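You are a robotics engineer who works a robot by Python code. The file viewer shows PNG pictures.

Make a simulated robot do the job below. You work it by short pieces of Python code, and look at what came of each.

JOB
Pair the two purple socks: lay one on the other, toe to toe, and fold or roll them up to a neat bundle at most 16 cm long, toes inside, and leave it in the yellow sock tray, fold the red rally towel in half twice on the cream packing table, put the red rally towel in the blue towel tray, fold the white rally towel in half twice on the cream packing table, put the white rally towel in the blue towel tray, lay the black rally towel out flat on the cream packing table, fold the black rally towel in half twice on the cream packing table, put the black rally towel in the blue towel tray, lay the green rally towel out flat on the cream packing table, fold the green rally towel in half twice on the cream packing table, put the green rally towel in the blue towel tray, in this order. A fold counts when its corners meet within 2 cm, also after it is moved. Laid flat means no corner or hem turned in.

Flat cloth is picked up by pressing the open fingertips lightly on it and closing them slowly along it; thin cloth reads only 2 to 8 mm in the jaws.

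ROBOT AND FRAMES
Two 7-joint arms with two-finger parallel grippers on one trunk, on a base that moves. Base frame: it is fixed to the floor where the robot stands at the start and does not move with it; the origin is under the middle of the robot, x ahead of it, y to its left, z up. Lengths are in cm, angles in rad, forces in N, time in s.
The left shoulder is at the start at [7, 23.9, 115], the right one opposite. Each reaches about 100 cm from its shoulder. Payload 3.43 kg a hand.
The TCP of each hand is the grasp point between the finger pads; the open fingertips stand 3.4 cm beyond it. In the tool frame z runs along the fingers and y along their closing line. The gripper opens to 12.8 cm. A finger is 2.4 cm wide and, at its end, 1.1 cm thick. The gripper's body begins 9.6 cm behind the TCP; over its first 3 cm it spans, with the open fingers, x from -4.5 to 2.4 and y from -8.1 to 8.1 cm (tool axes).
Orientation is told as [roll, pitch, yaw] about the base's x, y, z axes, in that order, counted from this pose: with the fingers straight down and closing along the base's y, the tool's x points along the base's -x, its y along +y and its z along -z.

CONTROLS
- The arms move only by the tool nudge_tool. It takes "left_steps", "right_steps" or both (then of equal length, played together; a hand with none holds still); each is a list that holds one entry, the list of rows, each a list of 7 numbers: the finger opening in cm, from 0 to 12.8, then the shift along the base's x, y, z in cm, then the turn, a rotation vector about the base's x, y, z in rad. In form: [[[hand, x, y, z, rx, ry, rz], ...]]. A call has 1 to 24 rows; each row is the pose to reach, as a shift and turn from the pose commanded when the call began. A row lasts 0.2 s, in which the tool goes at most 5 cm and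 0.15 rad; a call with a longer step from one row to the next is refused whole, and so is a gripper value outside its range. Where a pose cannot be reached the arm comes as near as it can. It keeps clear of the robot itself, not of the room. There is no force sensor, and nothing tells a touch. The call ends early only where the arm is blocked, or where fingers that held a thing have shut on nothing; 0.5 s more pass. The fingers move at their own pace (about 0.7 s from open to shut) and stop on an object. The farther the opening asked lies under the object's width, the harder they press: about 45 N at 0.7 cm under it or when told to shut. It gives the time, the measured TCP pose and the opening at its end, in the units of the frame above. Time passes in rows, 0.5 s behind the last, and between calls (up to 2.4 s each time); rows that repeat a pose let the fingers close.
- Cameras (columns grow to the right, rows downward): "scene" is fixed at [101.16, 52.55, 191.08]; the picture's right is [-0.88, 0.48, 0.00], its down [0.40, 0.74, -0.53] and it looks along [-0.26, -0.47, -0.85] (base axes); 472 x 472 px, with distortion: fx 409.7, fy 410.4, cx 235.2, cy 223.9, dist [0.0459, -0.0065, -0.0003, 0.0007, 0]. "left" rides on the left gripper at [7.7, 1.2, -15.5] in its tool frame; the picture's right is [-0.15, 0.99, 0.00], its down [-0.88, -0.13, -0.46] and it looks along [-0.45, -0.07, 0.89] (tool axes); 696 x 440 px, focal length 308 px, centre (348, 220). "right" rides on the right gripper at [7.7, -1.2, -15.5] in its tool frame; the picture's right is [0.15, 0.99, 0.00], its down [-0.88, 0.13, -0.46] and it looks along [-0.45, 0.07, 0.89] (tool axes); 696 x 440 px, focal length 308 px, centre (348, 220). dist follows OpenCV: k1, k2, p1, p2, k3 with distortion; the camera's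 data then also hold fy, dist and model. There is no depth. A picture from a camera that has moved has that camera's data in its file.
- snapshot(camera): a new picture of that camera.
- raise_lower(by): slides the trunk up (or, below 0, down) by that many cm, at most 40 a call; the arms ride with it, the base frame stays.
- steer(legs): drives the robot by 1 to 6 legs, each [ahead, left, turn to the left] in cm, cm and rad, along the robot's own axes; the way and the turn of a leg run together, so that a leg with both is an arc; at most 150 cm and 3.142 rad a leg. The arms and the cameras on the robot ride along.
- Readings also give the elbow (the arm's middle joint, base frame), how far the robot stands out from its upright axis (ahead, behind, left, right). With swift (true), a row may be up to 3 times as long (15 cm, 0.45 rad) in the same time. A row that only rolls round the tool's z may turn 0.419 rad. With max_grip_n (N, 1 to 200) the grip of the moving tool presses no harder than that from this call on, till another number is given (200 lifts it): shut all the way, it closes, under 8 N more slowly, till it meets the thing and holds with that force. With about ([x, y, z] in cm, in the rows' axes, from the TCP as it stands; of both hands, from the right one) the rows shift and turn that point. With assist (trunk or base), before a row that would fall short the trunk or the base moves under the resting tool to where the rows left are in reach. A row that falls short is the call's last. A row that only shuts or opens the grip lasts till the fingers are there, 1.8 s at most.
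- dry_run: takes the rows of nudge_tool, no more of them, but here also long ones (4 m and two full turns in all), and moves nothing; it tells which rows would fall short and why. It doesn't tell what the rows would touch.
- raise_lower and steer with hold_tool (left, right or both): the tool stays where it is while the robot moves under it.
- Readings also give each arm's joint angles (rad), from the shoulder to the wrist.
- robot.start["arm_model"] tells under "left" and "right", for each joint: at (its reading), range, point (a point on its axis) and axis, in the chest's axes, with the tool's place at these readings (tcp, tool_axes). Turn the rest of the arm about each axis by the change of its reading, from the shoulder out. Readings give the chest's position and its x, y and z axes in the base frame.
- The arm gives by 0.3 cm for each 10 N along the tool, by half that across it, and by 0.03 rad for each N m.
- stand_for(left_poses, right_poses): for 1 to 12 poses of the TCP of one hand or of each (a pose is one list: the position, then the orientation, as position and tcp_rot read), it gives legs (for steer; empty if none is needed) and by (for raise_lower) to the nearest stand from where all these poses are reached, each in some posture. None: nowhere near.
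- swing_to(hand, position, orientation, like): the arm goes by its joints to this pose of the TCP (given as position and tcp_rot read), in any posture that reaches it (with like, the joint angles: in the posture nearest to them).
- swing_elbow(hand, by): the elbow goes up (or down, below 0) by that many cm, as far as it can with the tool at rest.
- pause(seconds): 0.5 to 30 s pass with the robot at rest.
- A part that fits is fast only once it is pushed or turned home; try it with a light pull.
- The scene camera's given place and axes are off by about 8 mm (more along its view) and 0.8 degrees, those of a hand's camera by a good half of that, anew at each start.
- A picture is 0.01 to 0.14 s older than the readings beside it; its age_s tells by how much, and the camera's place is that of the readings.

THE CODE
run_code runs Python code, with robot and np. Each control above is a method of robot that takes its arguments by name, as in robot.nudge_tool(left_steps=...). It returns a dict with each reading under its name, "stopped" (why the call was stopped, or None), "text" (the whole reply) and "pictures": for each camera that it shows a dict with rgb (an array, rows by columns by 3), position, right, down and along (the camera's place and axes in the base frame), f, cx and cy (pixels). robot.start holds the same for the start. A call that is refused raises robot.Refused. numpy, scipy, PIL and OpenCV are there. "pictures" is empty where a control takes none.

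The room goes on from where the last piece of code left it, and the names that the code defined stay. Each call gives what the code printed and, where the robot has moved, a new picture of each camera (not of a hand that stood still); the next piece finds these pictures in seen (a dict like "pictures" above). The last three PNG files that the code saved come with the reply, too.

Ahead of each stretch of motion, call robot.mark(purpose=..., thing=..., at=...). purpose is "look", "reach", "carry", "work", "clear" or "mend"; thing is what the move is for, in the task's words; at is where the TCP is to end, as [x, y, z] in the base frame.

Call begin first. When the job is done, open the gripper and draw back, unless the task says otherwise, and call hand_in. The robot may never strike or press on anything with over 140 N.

Request:
begin()

```text
The code runs in /workdir/runs/start0.
t: 0.0
left_position: [59.81, 8.13, 103.16]
left_tcp_rot: [0.0, 0.002, 0.002]
left_grip_width: 12.81
left_joint angles: [1.761, 0.44, -1.522, 1.693, 1.758, -1.676, 1.269]
left_elbow: [46.4, 39.2, 122.8]
right_position: [42.07, -43.12, 104.23]
right_tcp_rot: [0.0, 0.002, -0.002]
right_grip_width: 12.81
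right_joint angles: [-0.161, 2.138, 0.162, 2.19, 2.028, -1.236, 0.637]
right_elbow: [13.9, -59.8, 137.7]
trunk travel left (down, up): [-63.1, 30.9]
robot x, y, heading: [-0.02, 0.09, -0.0]
stands out: [65.0, 30.0, 46.0, 69.0]
chest position: [0.4, -0.14, 115.01]
chest axes: [[1.0, 0.0, -0.0035], [0.0, 1.0, 0.0012], [0.0035, -0.0012, 1.0]]
at 0 s; pictures: scene, right, left
```

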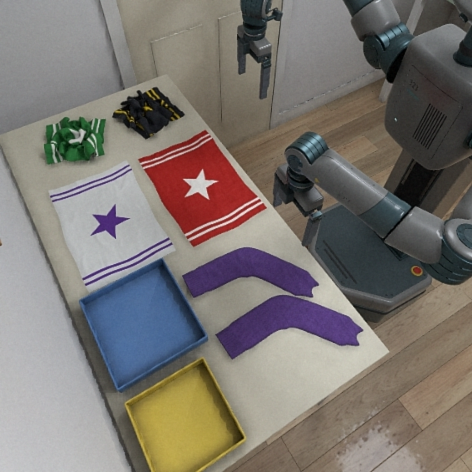

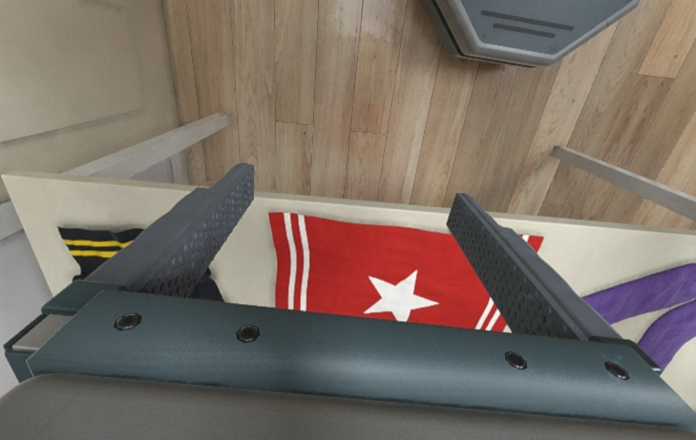

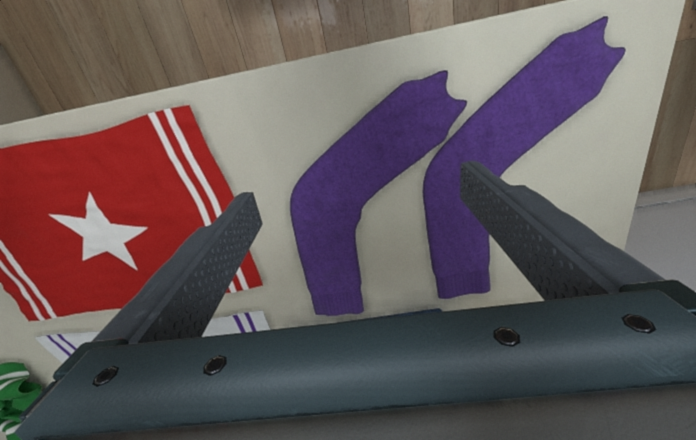

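```python
import numpy as np, cv2, json
from PIL import Image
S=robot.start
print(S.keys())
for k,p in S['pictures'].items():
    print(k,{a:(b if a!='rgb' else b.shape) for a,b in p.items()})
print(S['arm_model'])
print(S.get('text'))
Image.fromarray(S['pictures']['scene']['rgb']).resize((1416,1416),Image.LANCZOS).save('s.png')
Image.fromarray(S['pictures']['left']['rgb']).resize((1392,880),Image.LANCZOS).save('l.png')
Image.fromarray(S['pictures']['right']['rgb']).resize((1392,880),Image.LANCZOS).save('r.png')
```

```text
dict_keys(['stopped', 'text', 't', 'left_position', 'left_tcp_rot', 'left_grip_width', 'left_joint angles', 'left_elbow', 'right_position', 'right_tcp_rot', 'right_grip_width', 'right_joint angles', 'right_elbow', 'trunk travel left (down, up)', 'robot x, y, heading', 'stands out', 'chest position', 'chest axes', 'pictures', 'arm_model'])
scene {'position': array([101.16,  52.55, 191.08]), 'right': array([-0.8783,  0.4782,  0.    ]), 'down': array([ 0.4042,  0.7424, -0.5343]), 'along': array([-0.2555, -0.4693, -0.8453]), 'f': 409.7, 'cx': 235.2, 'cy': 223.9, 'fy': 410.4, 'dist': array([ 0.0459, -0.0065, -0.0003,  0.0007,  0.    ]), 'model': 'radial', 'age_s': 0.024, 'rgb': (472, 472, 3)}
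right {'position': array([ 34.37, -44.27, 119.8 ]), 'right': array([-1.455e-01,  9.893e-01,  4.000e-04]), 'down': array([0.8813, 0.1293, 0.4545]), 'along': array([ 0.4496,  0.0665, -0.8908]), 'f': 308.1, 'cx': 348.0, 'cy': 220.0, 'age_s': 0.039, 'rgb': (440, 696, 3)}
left {'position': array([ 52.14,   9.26, 118.64]), 'right': array([ 1.446e-01,  9.895e-01, -9.000e-04]), 'down': array([ 0.8815, -0.1283,  0.4544]), 'along': array([ 0.4495, -0.0665, -0.8908]), 'f': 308.1, 'cx': 348.0, 'cy': 220.0, 'age_s': 0.027, 'rgb': (440, 696, 3)}
{'left': {'at': [1.76139, 0.43965, -1.5221, 1.69349, 1.75807, -1.67534, 1.26955], 'range': [[-1.15192, 2.96706], [-0.40143, 2.56563], [-2.56563, 2.56563], [0.03491, 2.51327], [-2.86234, 2.86234], [-2.00713, 2.00713], [-3.00197, 3.00197]], 'point': [[6.6, 16.47, 0.04], [6.6, 24.08, 0.03], [18.01, 29.55, 2.27], [45.97, 39.37, 7.91], [52.19, 30.17, 9.7], [58.97, 8.45, 12.18], [58.99, 8.43, 6.68]], 'axis': [[0.0, -1.0, 0.0012], [-0.1928, 0.0012, 0.9812], [-0.888, -0.4258, -0.174], [0.213, -0.0453, -0.976], [-0.296, 0.949, -0.1086], [-0.9545, -0.2981, -0.0037], [-0.0048, 0.003, 1.0]], 'slides': [False, False, False, False, False, False, False], 'tcp': [59.08, 8.38, -11.42], 'tool_axes': [[-1.0, -0.0014, -0.0048], [-0.0014, 1.0, -0.003], [0.0048, -0.003, -1.0]]}, 'right': {'at': [-0.16109, 2.1389, 0.16266, 2.19056, 2.02825, -1.23622, 0.63705], 'range': [[-1.15192, 2.96706], [-0.40143, 2.56563], [-2.56563, 2.56563], [0.03491, 2.51327], [-2.86234, 2.86234], [-2.00713, 2.00713], [-3.00197, 3.00197]], 'point': [[6.6, -16.19, 0.08], [6.6, -23.8, 0.09], [7.68, -34.63, 6.93], [13.46, -59.6, 22.83], [23.78, -55.64, 20.7], [41.21, -42.82, 13.25], [41.24, -42.83, 7.75]], 'axis': [[0.0, -1.0, 0.0012], [-0.9876, 0.0002, 0.1569], [0.0844, -0.8423, 0.5324], [-0.0294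, 0.5319, 0.8463], [0.7617, 0.5601, -0.3256], [0.5937, -0.8047, 0.0046], [0.0051, -0.002, -1.0]], 'slides': [False, False, False, False, False, False, False], 'tcp': [41.33, -42.87, -10.35], 'tool_axes': [[-1.0, 0.0014, -0.0051], [0.0014, 1.0, -0.002], [0.0051, -0.002, -1.0]]}}
t: 0.0
left_position: [59.81, 8.13, 103.16]
left_tcp_rot: [0.0, 0.002, 0.002]
left_grip_width: 12.81
left_joint angles: [1.761, 0.44, -1.522, 1.693, 1.758, -1.676, 1.269]
left_elbow: [46.4, 39.2, 122.8]
right_position: [42.07, -43.12, 104.23]
right_tcp_rot: [0.0, 0.002, -0.002]
right_grip_width: 12.81
right_joint angles: [-0.161, 2.138, 0.162, 2.19, 2.028, -1.236, 0.637]
right_elbow: [13.9, -59.8, 137.7]
trunk travel left (down, up): [-63.1, 30.9]
robot x, y, heading: [-0.02, 0.09, -0.0]
stands out: [65.0, 30.0, 46.0, 69.0]
chest position: [0.4, -0.14, 115.01]
chest axes: [[1.0, 0.0, -0.0035], [0.0, 1.0, 0.0012], [0.0035, -0.0012, 1.0]]
at 0 s; pictures: s.png, l.png, r.png
```

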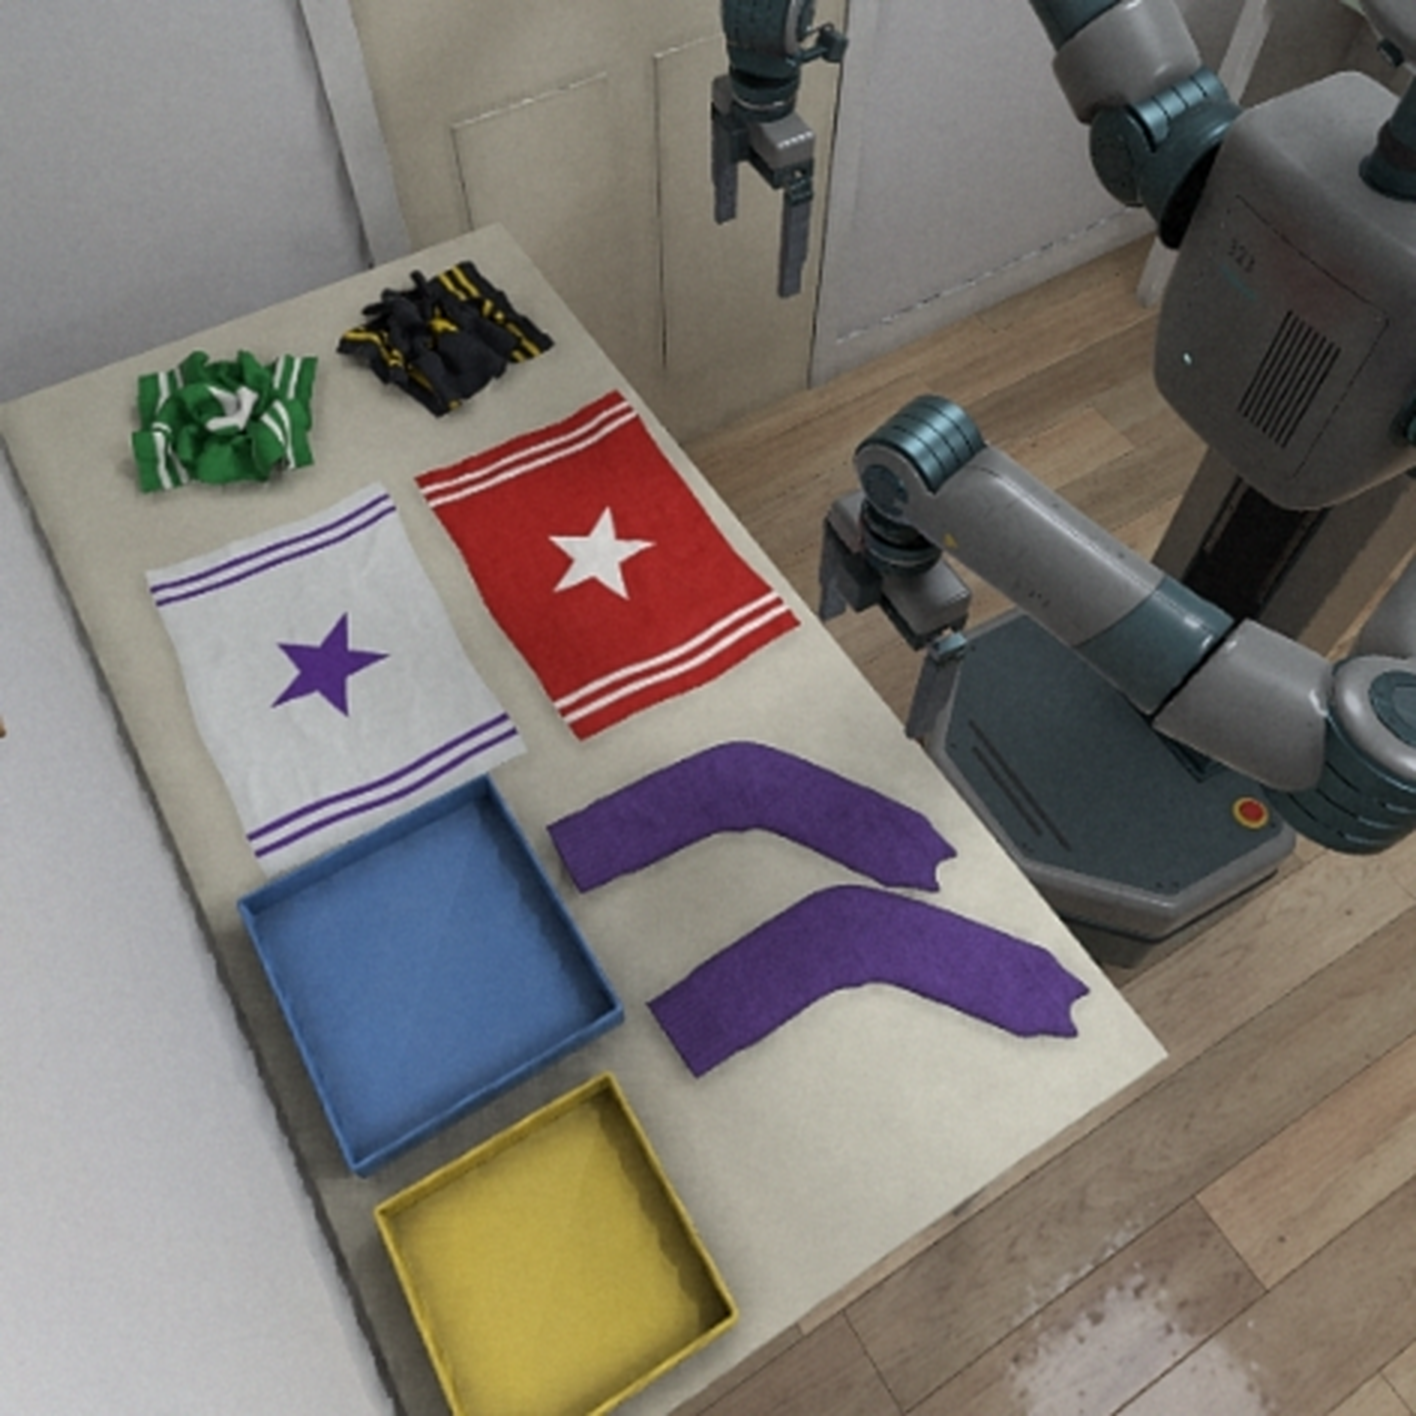

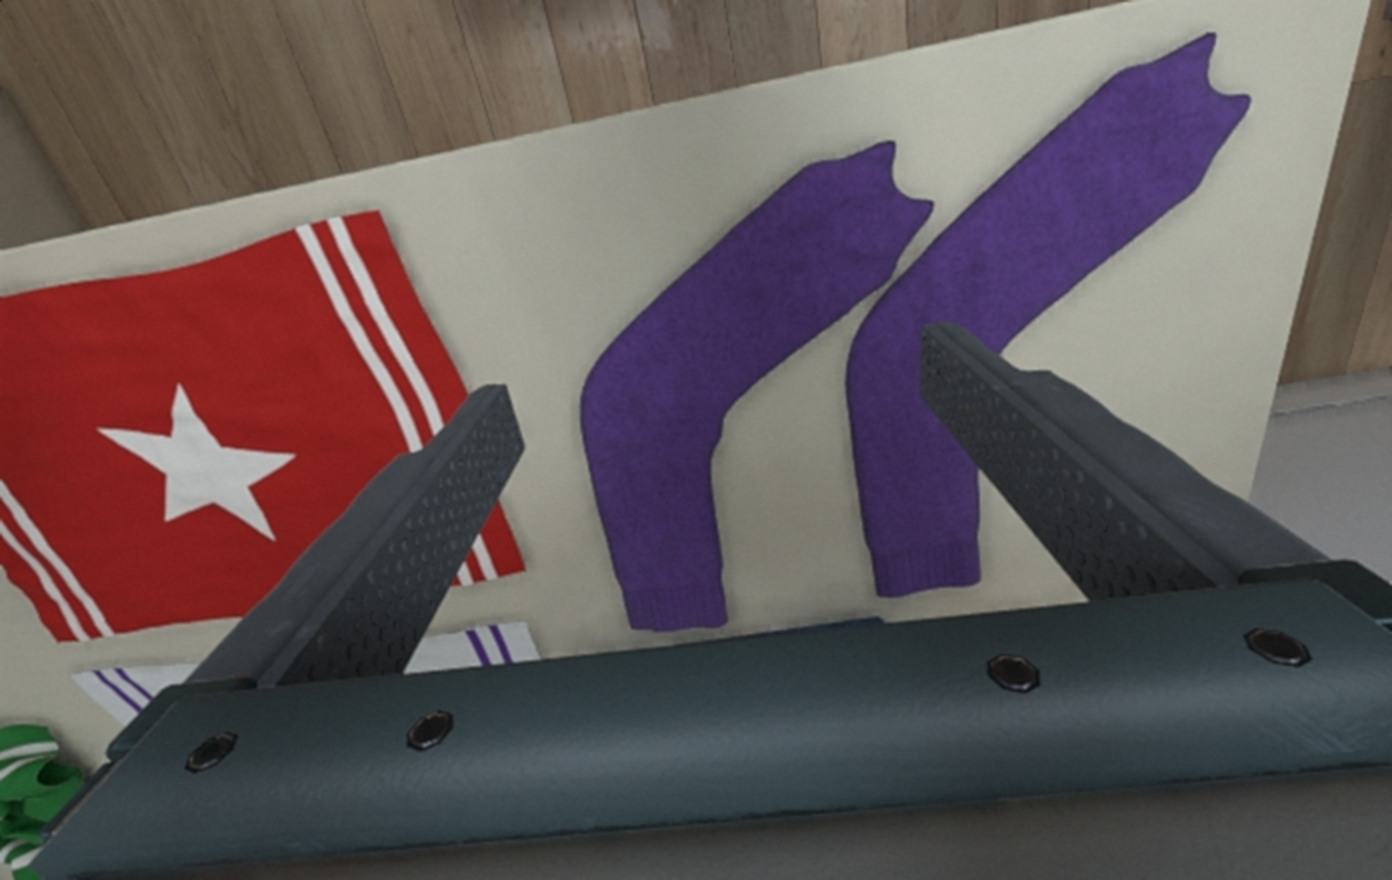

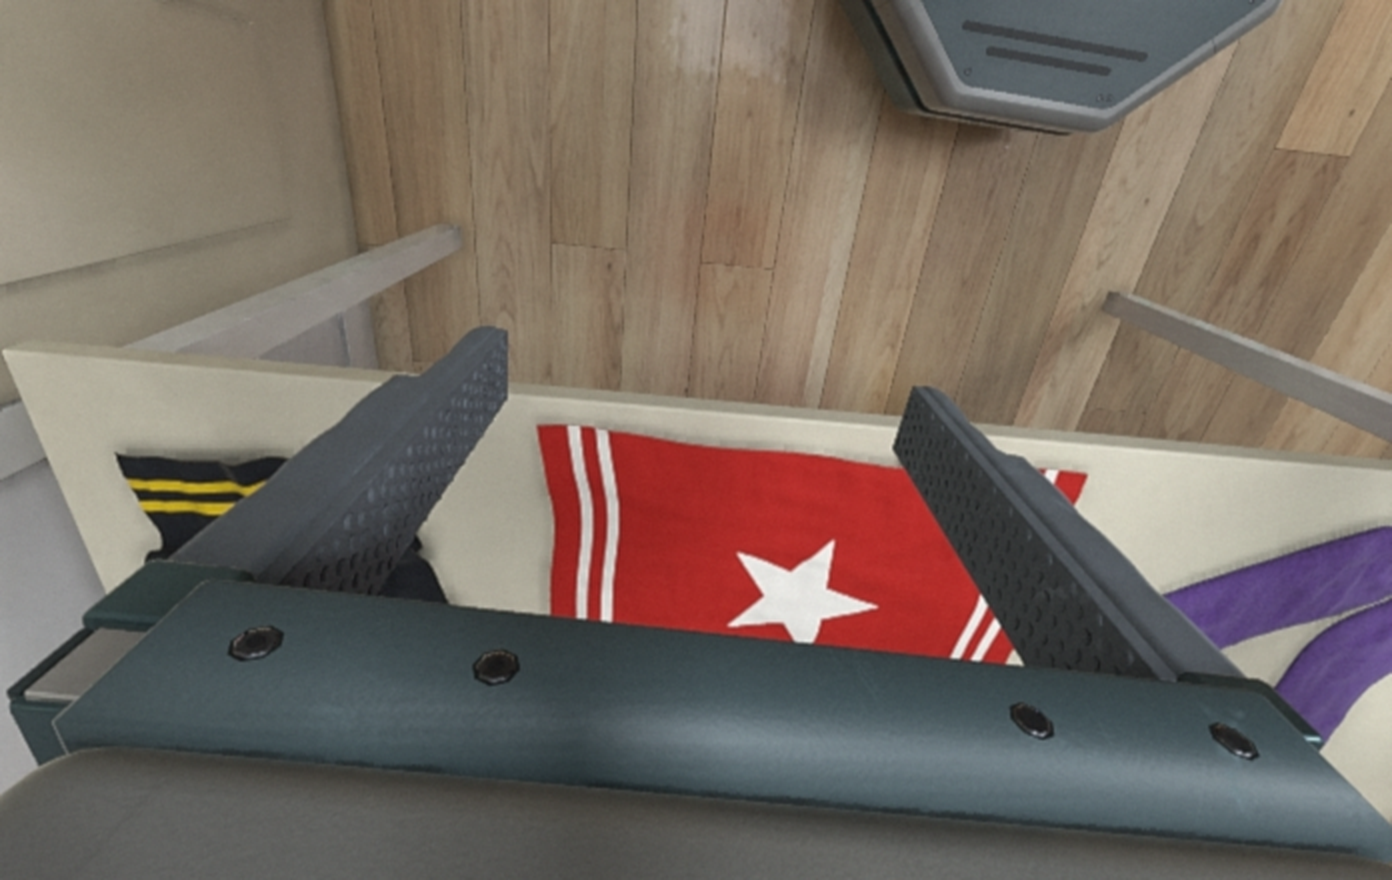

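```python
from scipy.spatial.transform import Rotation as Rot
from scipy.optimize import least_squares
def ray(p,u,v):
    if 'dist' in p:
        K=np.array([[p['f'],0,p['cx']],[0,p.get('fy',p['f']),p['cy']],[0,0,1]])
        x,y=cv2.undistortPoints(np.array([[[u,v]]],float),K,np.array(p['dist']))[0,0]
    else:
        x,y=(u-p['cx'])/p['f'],(v-p['cy'])/p['f']
    d=np.array(p['along'])+x*np.array(p['right'])+y*np.array(p['down'])
    return np.array(p['position']),d/np.linalg.norm(d)
def onz(p,u,v,z):
    o,d=ray(p,u,v); return o+d*(z-o[2])/d[2]
def proj(p,X):
    X=np.asarray(X,float); d=X-np.array(p['position'])
    x=d@np.array(p['right']);y=d@np.array(p['down']);z=d@np.array(p['along'])
    x=x/z;y=y/z
    if 'dist' in p:
        k1,k2,p1,p2,k3=p['dist']; r2=x*x+y*y; s=1+k1*r2+k2*r2*r2+k3*r2**3
        x,y=x*s+2*p1*x*y+p2*(r2+2*x*x), y*s+p1*(r2+2*y*y)+2*p2*x*y
    return np.stack([p['cx']+p['f']*x,p['cy']+p.get('fy',p['f'])*y],-1)
def tri(rays):
    A=np.zeros((3,3));b=np.zeros(3)
    for o,d in rays:
        M=np.eye(3)-np.outer(d,d);A+=M;b+=M@o
    X=np.linalg.solve(A,b)
    return X,[round(float(np.linalg.norm(np.cross(X-o,d))),2) for o,d in rays]
P0=S['pictures']
sc=lambda u,v:((u+.5)/3-.5,(v+.5)/3-.5)
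hc=lambda u,v:((u+.5)/2-.5,(v+.5)/2-.5)
pts={
'red_nl':dict(scene=(800,625),left=(380,211),right=(1087,474)),
'red_fl':dict(scene=(581,741),left=(525,570)),
'red_nr':dict(scene=(616,390),right=(538,425)),
'red_fr':dict(scene=(415,477),left=(58,641)),
'star_a':dict(scene=(655,545),left=(179,382),right=(835,539)),
'star_b':dict(scene=(610,506),left=(96,428),right=(737,552)),
'star_c':dict(scene=(628,601),left=(296,454),right=(879,606)),
'star_d':dict(scene=(548,541),left=(165,521),right=(727,627)),
'star_e':dict(scene=(552,591),left=(275,542)),
'wh_nl':dict(scene=(527,750),left=(527,622)),
'wh_nr':dict(scene=(382,481),left=(73,674)),
'toeA1':dict(scene=(957,854),left=(893,141)),
'toeA2':dict(scene=(938,891),left=(934,203)),
'toeB1':dict(scene=(1090,990),left=(1214,33)),
'toeB2':dict(scene=(1076,1036),left=(1250,97)),
'cuffA1':dict(scene=(547,826),left=(632,628)),
'cuffA2':dict(scene=(581,893),left=(727,624)),
'cuffB1':dict(scene=(648,1004),left=(878,596)),
'cuffB2':dict(scene=(698,1078),left=(980,581)),
'tab_nr':dict(scene=(497,222),right=(3,350)),
}
for n,d in pts.items():
    rs=[ray(P0[c],*((sc if c=='scene' else hc)(*uv))) for c,uv in d.items()]
    X,e=tri(rs); print(n,X.round(1),e)
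    if len(rs)==3: print('    LR',tri(rs[1:])[0].round(1),'SL',tri(rs[:2])[0].round(1),'SR',tri(rs[::2])[0].round(1))
```

```text
red_nl [ 54.2 -10.8  78. ] [0.58, 0.32, 0.41]
    LR [ 53.9 -10.7  78.3] SL [ 54.  -11.9  76. ] SR [ 54.4 -10.6  77.9]
red_fl [82.6 -9.5 77.8] [0.22, 0.22]
red_nr [ 56.4 -53.4  77.2] [0.19, 0.19]
red_fr [ 84.3 -52.2  77.9] [0.48, 0.48]
star_a [ 63.1 -28.8  77.9] [0.66, 0.6, 0.4]
    LR [ 62.6 -28.7  78.6] SL [ 63.2 -30.   76.6] SR [ 63.5 -28.5  77.6]
star_b [ 65.4 -36.5  78.1] [0.47, 0.5, 0.24]
    LR [ 65.  -36.4  78.6] SL [ 65.5 -37.1  77.6] SR [ 65.7 -36.3  77.7]
star_c [ 69.6 -23.1  77.9] [0.53, 0.52, 0.4]
    LR [ 69.1 -23.1  78.5] SL [ 69.8 -24.   77. ] SR [ 69.9 -22.8  77.7]
star_d [ 74.  -35.8  77.8] [0.69, 0.78, 0.18]
    LR [ 73.3 -35.8  78.6] SL [ 74.  -36.4  77.3] SR [ 74.4 -35.5  77.3]
star_e [ 77.  -28.8  77.7] [0.27, 0.27]
wh_nl [ 88.  -10.9  78. ] [0.06, 0.06]
wh_nr [ 88.1 -53.2  78.1] [0.38, 0.38]
toeA1 [54.9 20.5 77.7] [0.37, 0.37]
toeA2 [58.8 22.9 77.9] [0.43, 0.43]
toeB1 [52.1 37.6 78.4] [0.43, 0.43]
toeB2 [55.7 40.4 78.2] [0.54, 0.54]
cuffA1 [89.9 -1.9 78.2] [0.08, 0.08]
cuffA2 [90.   6.4 78.8] [0.11, 0.11]
cuffB1 [89.2 19.2 78.4] [0.03, 0.03]
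cuffB2 [88.3 27.4 78.9] [0.03, 0.03]
tab_nr [ 56.3 -92.6  76.1] [0.2, 0.2]
at 0 s; pictures: none, as the robot has not moved
```

```python
def top(p,z=77.8,xr=(45,130),yr=(-100,60),s=9,grid=True):
    # image: up = +x, left = +y (robot's view)
    xs=np.arange(xr[1],xr[0],-1/s); ys=np.arange(yr[1],yr[0],-1/s)
    X,Y=np.meshgrid(xs,ys,indexing='ij')
    W=np.stack([X,Y,np.full_like(X,z)],-1)
    uv=proj(p,W).astype(np.float32)
    beh=((W-np.array(p['position']))@np.array(p['along']))<1
    uv[beh]=-10
    im=cv2.remap(p['rgb'],uv[...,0],uv[...,1],cv2.INTER_CUBIC)
    if grid:
        ov=im.copy()
        st=10 if s<14 else 5
        for x in range(int(np.ceil(xr[0]/st))*st,int(xr[1])+1,st):
            r=int(round((xr[1]-x)*s)); cv2.line(ov,(0,r),(im.shape[1],r),(0,255,255),1)
        for y in range(int(np.ceil(yr[0]/st))*st,int(yr[1])+1,st):
            c=int(round((yr[1]-y)*s)); cv2.line(ov,(c,0),(c,im.shape[0]),(0,255,255),1)
        im=cv2.addWeighted(ov,.3,im,.7,0)
        for x in range(int(np.ceil(xr[0]/st))*st,int(xr[1])+1,st):
            r=int(round((xr[1]-x)*s)); cv2.putText(im,str(x),(2,r-2),0,.45,(255,128,0),1,cv2.LINE_AA)
        for y in range(int(np.ceil(yr[0]/st))*st,int(yr[1])+1,st):
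            c=int(round((yr[1]-y)*s)); cv2.putText(im,str(y),(c+2,12),0,.45,(255,128,0),1,cv2.LINE_AA)
    return im
def save(im,n): Image.fromarray(im).save(n)
save(top(P0['scene']),'t_s.png'); save(top(P0['left']),'t_l.png'); save(top(P0['right']),'t_r.png')
```

```text
at 0 s; pictures: t_s.png, t_l.png, t_r.png
```

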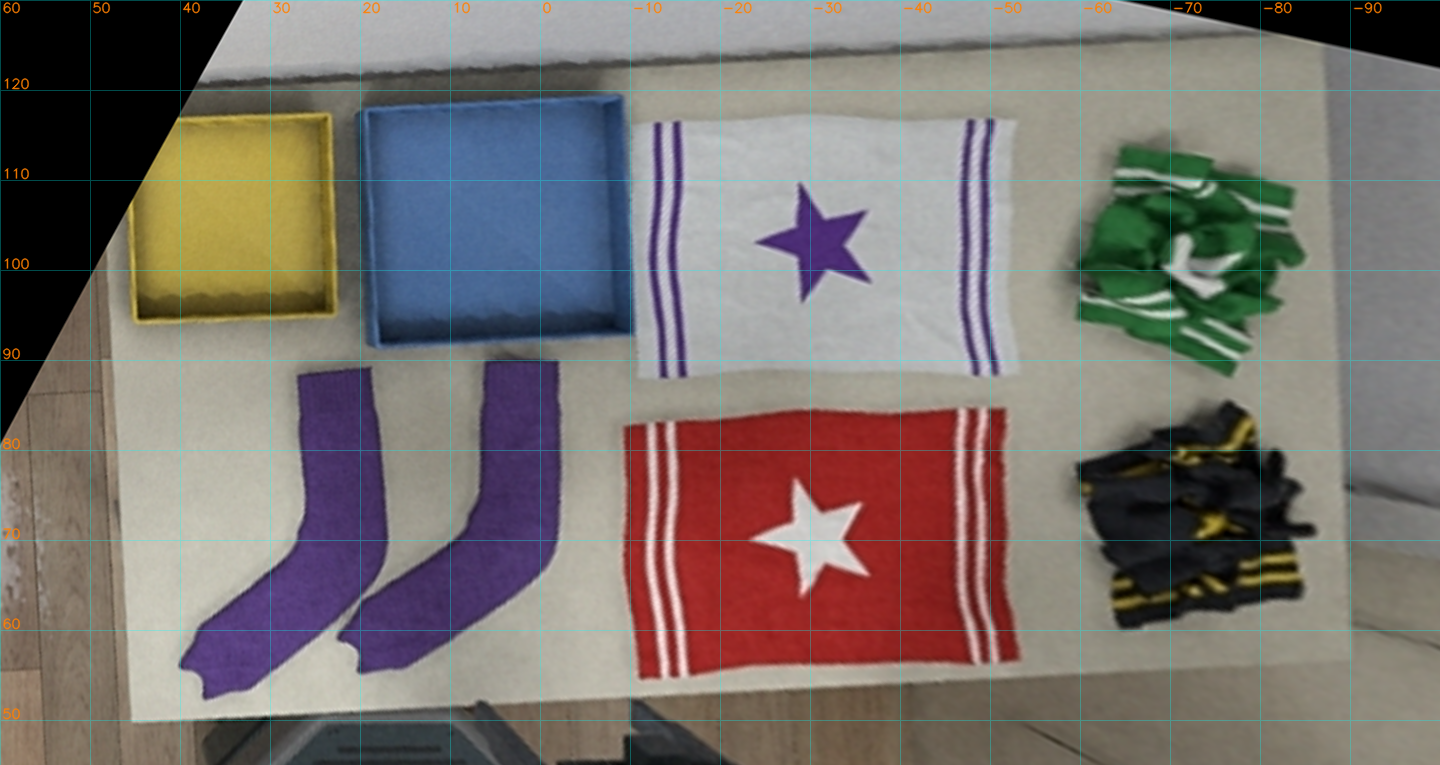

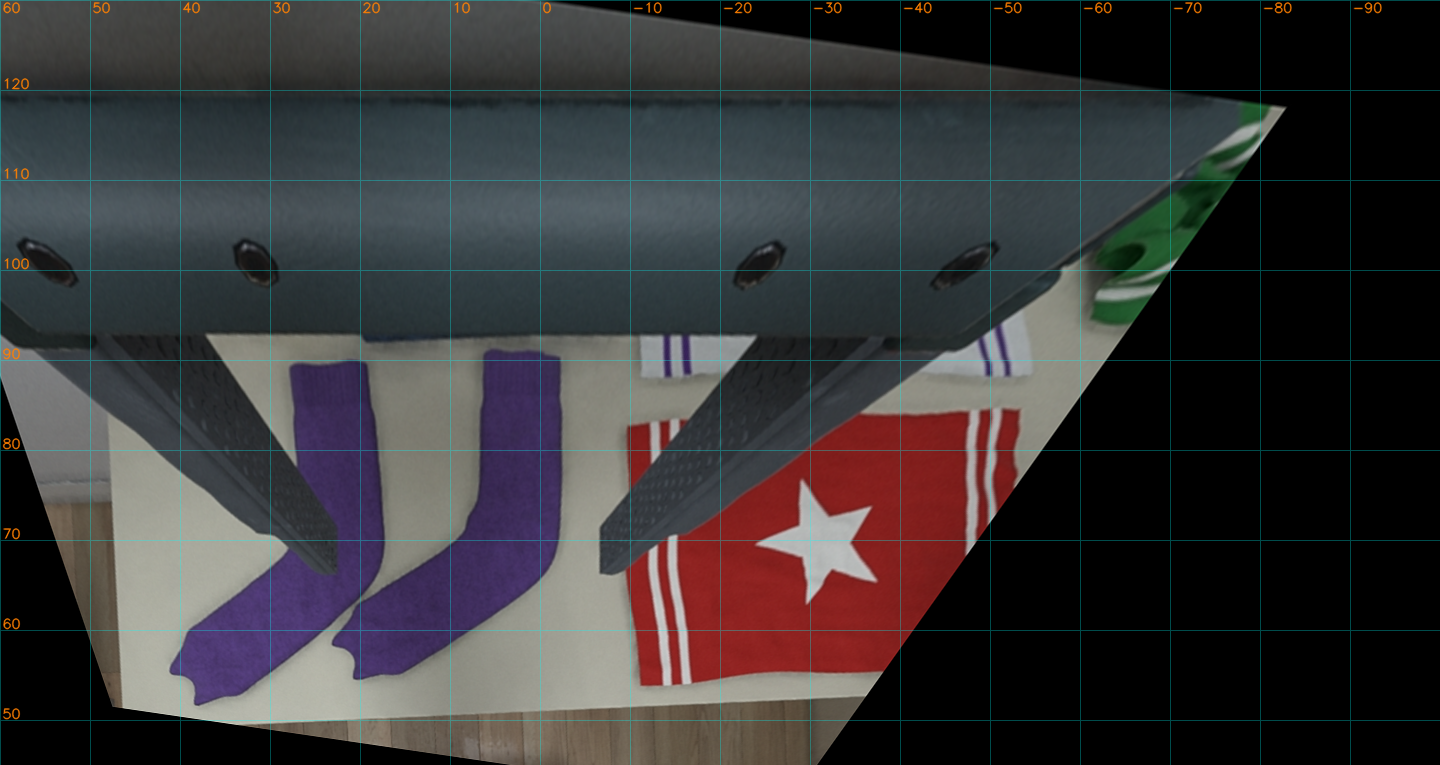

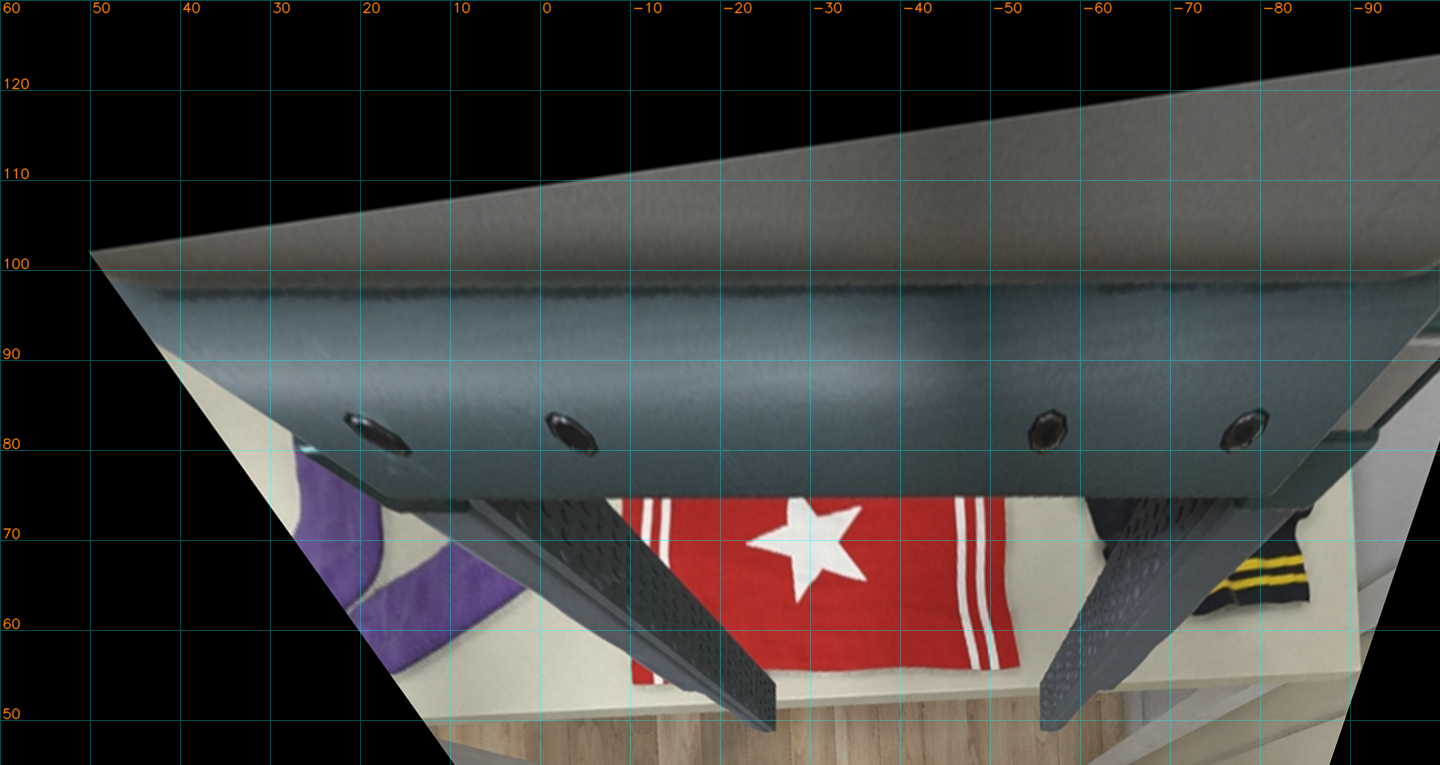

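```python
R0=P0['right'];L0=P0['left'];C0=P0['scene']
print('leg R foot',onz(R0,*hc(455,243),0).round(1),'leg L foot',onz(R0,*hc(1110,312),0).round(1))
print('wall R',onz(R0,*hc(335,50),0).round(1),onz(R0,*hc(355,230),0).round(1),onz(C0,*sc(810,390),0).round(1),onz(C0,*sc(1140,240),0).round(1))
for uv in [(935,103),(1095,118),(1275,5),(965,25),(1146,57),(990,52),(1108,71)]: print('base z20',uv,onz(R0,*hc(*uv),20).round(1), onz(R0,*hc(*uv),10).round(1))
print(tri([ray(R0,*hc(965,25)),ray(C0,*sc(972,718))]),tri([ray(R0,*hc(1146,57)),ray(C0,*sc(1072,848))]))
def crop(p,box,k=4):
    x0,y0,x1,y1=box
    return cv2.resize(p['rgb'][y0:y1,x0:x1],None,fx=k,fy=k,interpolation=cv2.INTER_CUBIC)
save(crop(C0,(60,240,280,472),6),'a.png')
save(crop(C0,(20,70,200,180),8),'b.png')
save(crop(L0,(270,0,660,330),4),'c.png')
```

```text
leg R foot [ 60.3 -86.2   0. ] leg L foot [54.8 41.3  0. ]
wall R [  32.  -104.8    0. ] [  60.6 -104.5    0. ] [ -10.3 -105.8   -0. ] [-102.2 -109.8    0. ]
base z20 (935, 103) [ 26.5 -11.1  20. ] [25.8 -7.8 10. ]
base z20 (1095, 118) [25.  12.2 20. ] [24.1 17.9 10. ]
base z20 (1275, 5) [ 8.8 30.2 20. ] [ 6.3 37.6 10. ]
base z20 (965, 25) [ 17.  -10.1  20. ] [15.3 -6.6 10. ]
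base z20 (1146, 57) [16.9 15.9 20. ] [15.2 22.  10. ]
base z20 (990, 52) [19.5 -5.6 20. ] [18.  -1.7 10. ]
base z20 (1108, 71) [19.3 11.5 20. ] [17.8 17.1 10. ]
(array([ 18.43276015, -12.1976931 ,  25.57830741]), [0.47, 0.47]) (array([18.24166642, 12.54462114, 25.21341279]), [0.43, 0.43])
at 0 s; pictures: a.png, b.png, c.png
```

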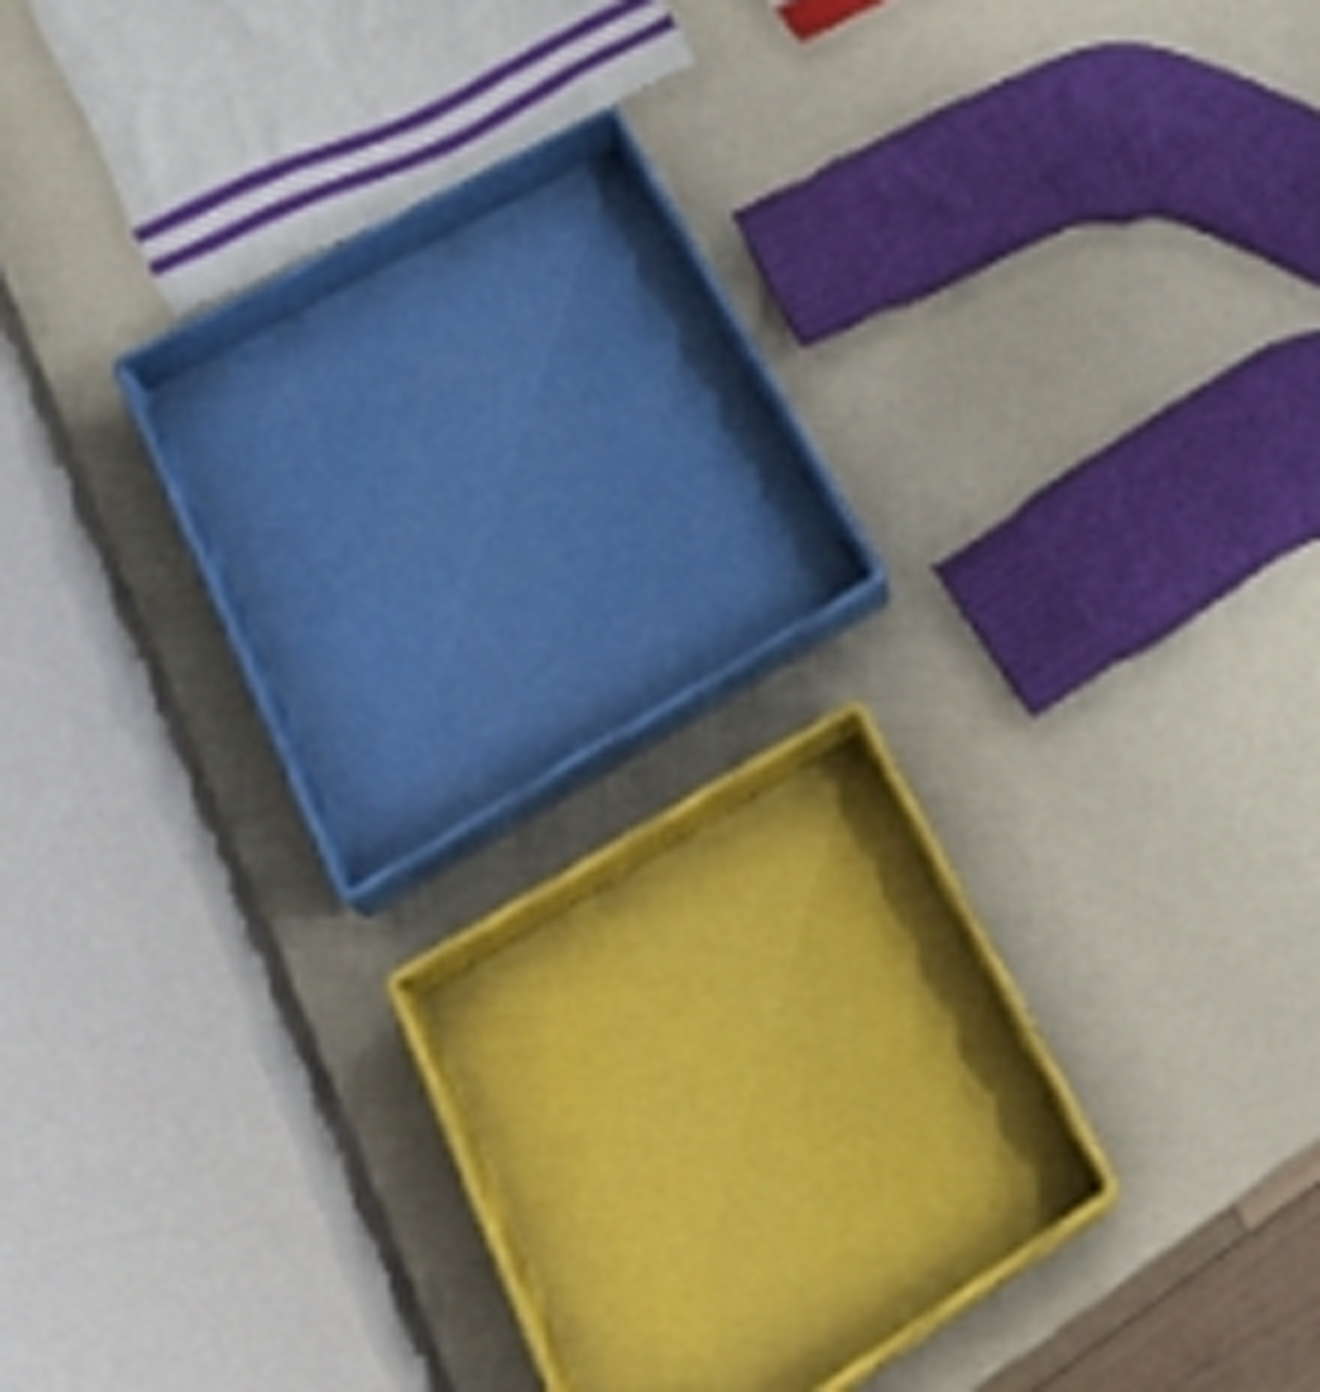

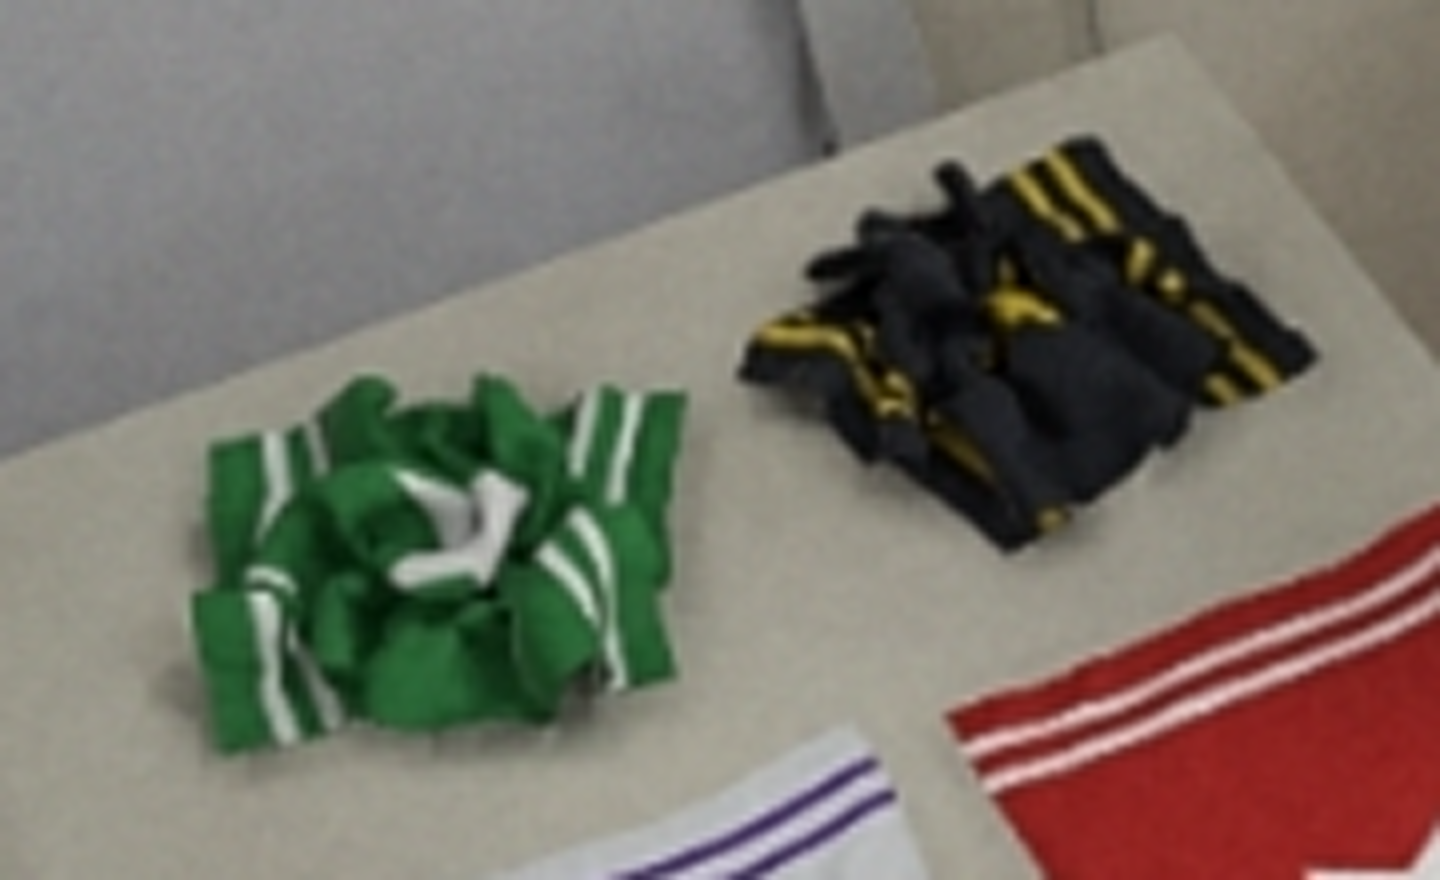

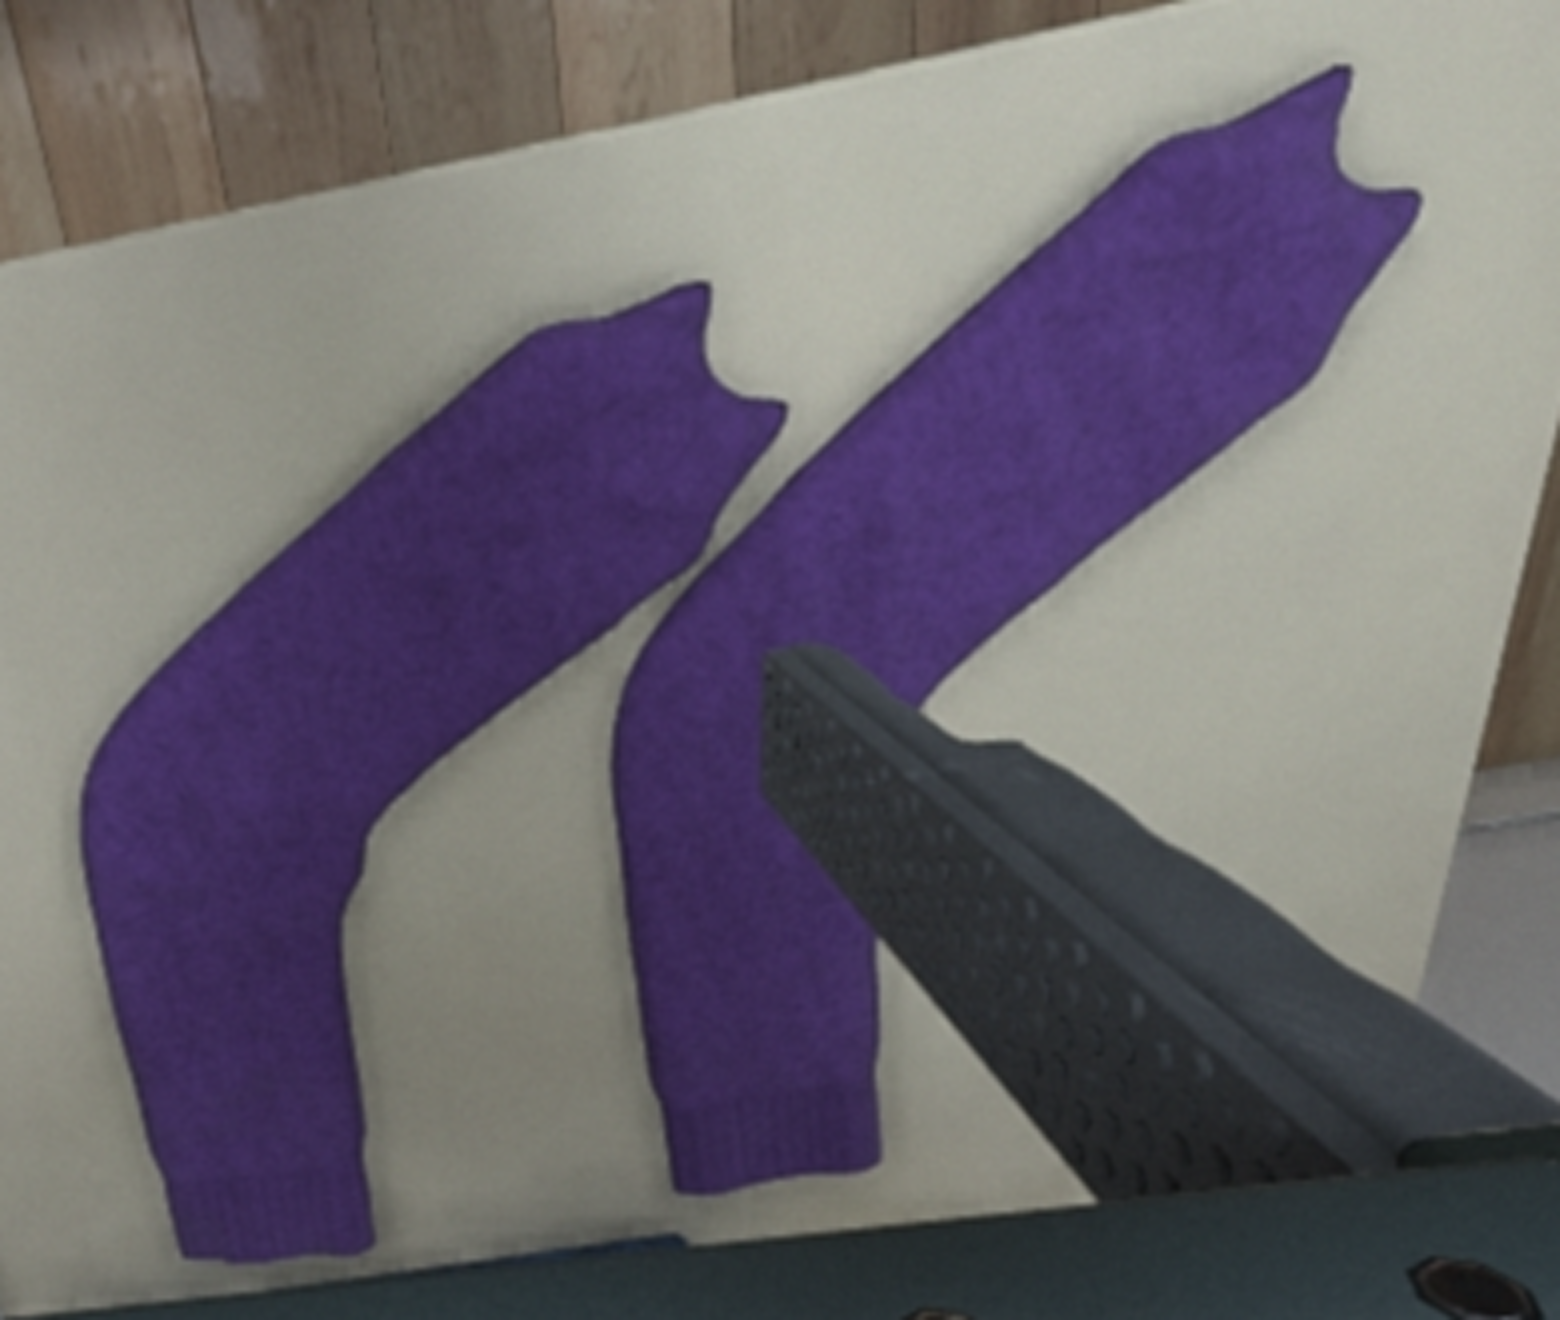

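```python
RD=np.diag([-1.,1,-1])
def rpy2R(r): return Rot.from_euler('xyz',r).as_matrix()@RD
def R2rpy(R): return Rot.from_matrix(R@RD).as_euler('xyz')
def ori(yaw=0,tilt=0,tdir=0):
    """yaw (deg) about z, then lean so that the fingers point `tilt` deg from straight down toward heading tdir (deg)"""
    a=np.radians(tdir); ax=np.array([np.sin(a),-np.cos(a),0])
    return Rot.from_rotvec(ax*np.radians(tilt)).as_matrix()@Rot.from_euler('z',yaw,degrees=True).as_matrix()@RD
print(ori(0,30,0)[:,2],ori(0,30,90)[:,2])
AM=S['arm_model']
def fk(h,q,full=False):
    m=AM[h];R=np.eye(3);t=np.zeros(3);ps=[];axs=[]
    for i in range(7):
        a=np.array(m['axis'][i]);a/=np.linalg.norm(a);p=np.array(m['point'][i])
        ps.append(R@p+t);axs.append(R@a)
        Ri=Rot.from_rotvec(a*(q[i]-m['at'][i])).as_matrix()
        t=R@(p-Ri@p)+t;R=R@Ri
    P=R@np.array(m['tcp'])+t;Rt=R@np.array(m['tool_axes']).T
    return (P,Rt,np.array(ps),np.array(axs)) if full else (P,Rt)
def ik(h,P,R,base,q0=None,it=150):
    """base=(x,y,heading,chest z)"""
    Rb=Rot.from_euler('z',base[2]).as_matrix()
    Pc=Rb.T@(np.array(P,float)-np.array([base[0],base[1],base[3]]))-np.array([.4,0,0]);Rc=Rb.T@R
    q=np.array(AM[h]['at'] if q0 is None else q0,float);rg=np.array(AM[h]['range'])
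    for k in range(it):
        p,r,ps,ax=fk(h,q,True)
        e=np.r_[Pc-p,30*Rot.from_matrix(Rc@r.T).as_rotvec()]
        if np.linalg.norm(e)<.02:break
        J=np.r_[np.cross(ax,p-ps).T,30*ax.T]
        w=np.ones(7)
        for _ in range(2):
            Jw=J*w;dq=w*(Jw.T@np.linalg.solve(Jw@Jw.T+4*np.eye(6),e))
            w[((q<=rg[:,0]+.031)&(dq<0))|((q>=rg[:,1]-.031)&(dq>0))]=0
        dq*=min(1,.2/max(1e-9,np.abs(dq).max()));q=np.clip(q+dq,rg[:,0]+.03,rg[:,1]-.03)
    return q,np.linalg.norm(e),Rb@ps[3]+np.array([base[0],base[1],base[3]])
for base in [(20,10,0,115),(24,10,0,120)]:
    print(base)
    for h,P,R in [('right',(87,2,81.2),ori(0)),('right',(86,23,81.2),ori(0)),('right',(86,23,95),ori(0)),('left',(59,18,81.2),ori(30)),('left',(56,36,81.2),ori(40)),('left',(56,36,95),ori(40)),('left',(104,35,84),ori(0,25)),('left',(87,23,81.2),ori(0))]:
        q,e,el=ik(h,P,R,base);print(h,P,q.round(2),round(e,2),el.round(0))
a=lambda u,v:(60+(u+.5)/6-.5,240+(v+.5)/6-.5)
for z in (80,81,82,83,84): print(z,onz(C0,*a(613,108),z).round(1),onz(C0,*a(122,368),z).round(1),onz(C0,*a(884,573),z).round(1),onz(C0,*a(352,898),z).round(1))
print(onz(C0,*a(600,170),78).round(1),onz(C0,*a(155,405),78).round(1),onz(C0,*a(886,600),77.7).round(1),onz(C0,*a(368,912),77.7).round(1))
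print([onz(C0,*a(*uv),82).round(1) for uv in [(860,708),(395,982),(1110,1185)]])
```

```text
[ 0.5        0.        -0.8660254] [ 3.06161700e-17  5.00000000e-01 -8.66025404e-01]
(20, 10, 0, 115)
right (87, 2, 81.2) [-1.12  2.54  0.79  1.9   1.76 -0.74  1.11] 15.68 [ 60. -36. 129.]
right (86, 23, 81.2) [-1.12  2.54  0.95  2.08  1.59 -0.66  1.43] 29.74 [ 60. -36. 129.]
right (86, 23, 95) [-1.12  2.54  1.14  1.94  1.89 -0.85  1.19] 25.54 [ 60. -36. 130.]
left (59, 18, 81.2) [ 1.44  0.47 -1.78  2.33  1.31 -1.46  2.41] 0.0 [ 66.  51. 109.]
left (56, 36, 81.2) [ 1.45  1.02 -1.84  2.48  1.26 -1.4   2.2 ] 1.03 [ 52.  69. 111.]
left (56, 36, 95) [ 1.79  1.03 -1.7   2.48  1.74 -1.52  2.14] 2.22 [ 51.  69. 120.]
left (104, 35, 84) [ 1.45  0.52 -1.62  1.16  1.23 -1.09  0.74] 0.02 [ 65.  53. 110.]
left (87, 23, 81.2) [ 1.45  0.44 -1.66  1.45  1.48 -1.42  1.02] 0.0 [ 66.  50. 110.]
(24, 10, 0, 120)
right (87, 2, 81.2) [-1.12  2.54  0.71  1.99  1.67 -0.66  1.2 ] 16.65 [ 64. -36. 134.]
right (86, 23, 81.2) [-1.12  2.54  0.88  2.15  1.52 -0.61  1.5 ] 30.74 [ 64. -36. 134.]
right (86, 23, 95) [-1.12  2.54  1.07  2.02  1.84 -0.78  1.25] 25.56 [ 64. -36. 135.]
left (59, 18, 81.2) [ 1.33  0.45 -1.86  2.37  1.14 -1.47  2.51] 0.0 [ 69.  50. 110.]
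left (56, 36, 81.2) [ 1.36  1.   -1.97  2.48  1.08 -1.33  2.26] 2.28 [ 55.  68. 113.]
left (56, 36, 95) [ 1.8   1.02 -1.92  2.48  1.64 -1.39  2.13] 5.49 [ 55.  69. 125.]
left (104, 35, 84) [ 1.39  0.58 -1.67  1.32  1.13 -1.05  0.88] 0.02 [ 67.  55. 113.]
left (87, 23, 81.2) [ 1.39  0.48 -1.71  1.57  1.41 -1.36  1.12] 0.0 [ 69.  51. 113.]
80 [93.  -9.2 80. ] [118.8  -7.5  80. ] [91.5 18.7 80. ] [117.3  20.2  80. ]
81 [93.1 -8.6 81. ] [118.7  -7.   81. ] [91.6 19.  81. ] [117.2  20.5  81. ]
82 [93.2 -8.1 82. ] [118.5  -6.4  82. ] [91.7 19.3 82. ] [117.   20.8  82. ]
83 [93.2 -7.5 83. ] [118.4  -5.9  83. ] [91.8 19.6 83. ] [116.9  21.1  83. ]
84 [93.3 -7.  84. ] [118.2  -5.4  84. ] [91.9 19.9 84. ] [116.8  21.4  84. ]
[94.8 -7.3 78. ] [118.3  -6.   78. ] [91.8 19.1 77.7] [117.3  20.4  77.7]
[array([95.2, 24. , 82. ]), array([116.6,  24.7,  82. ]), array([94.6, 45. , 82. ])]
at 0 s; pictures: none, as the robot has not moved
```

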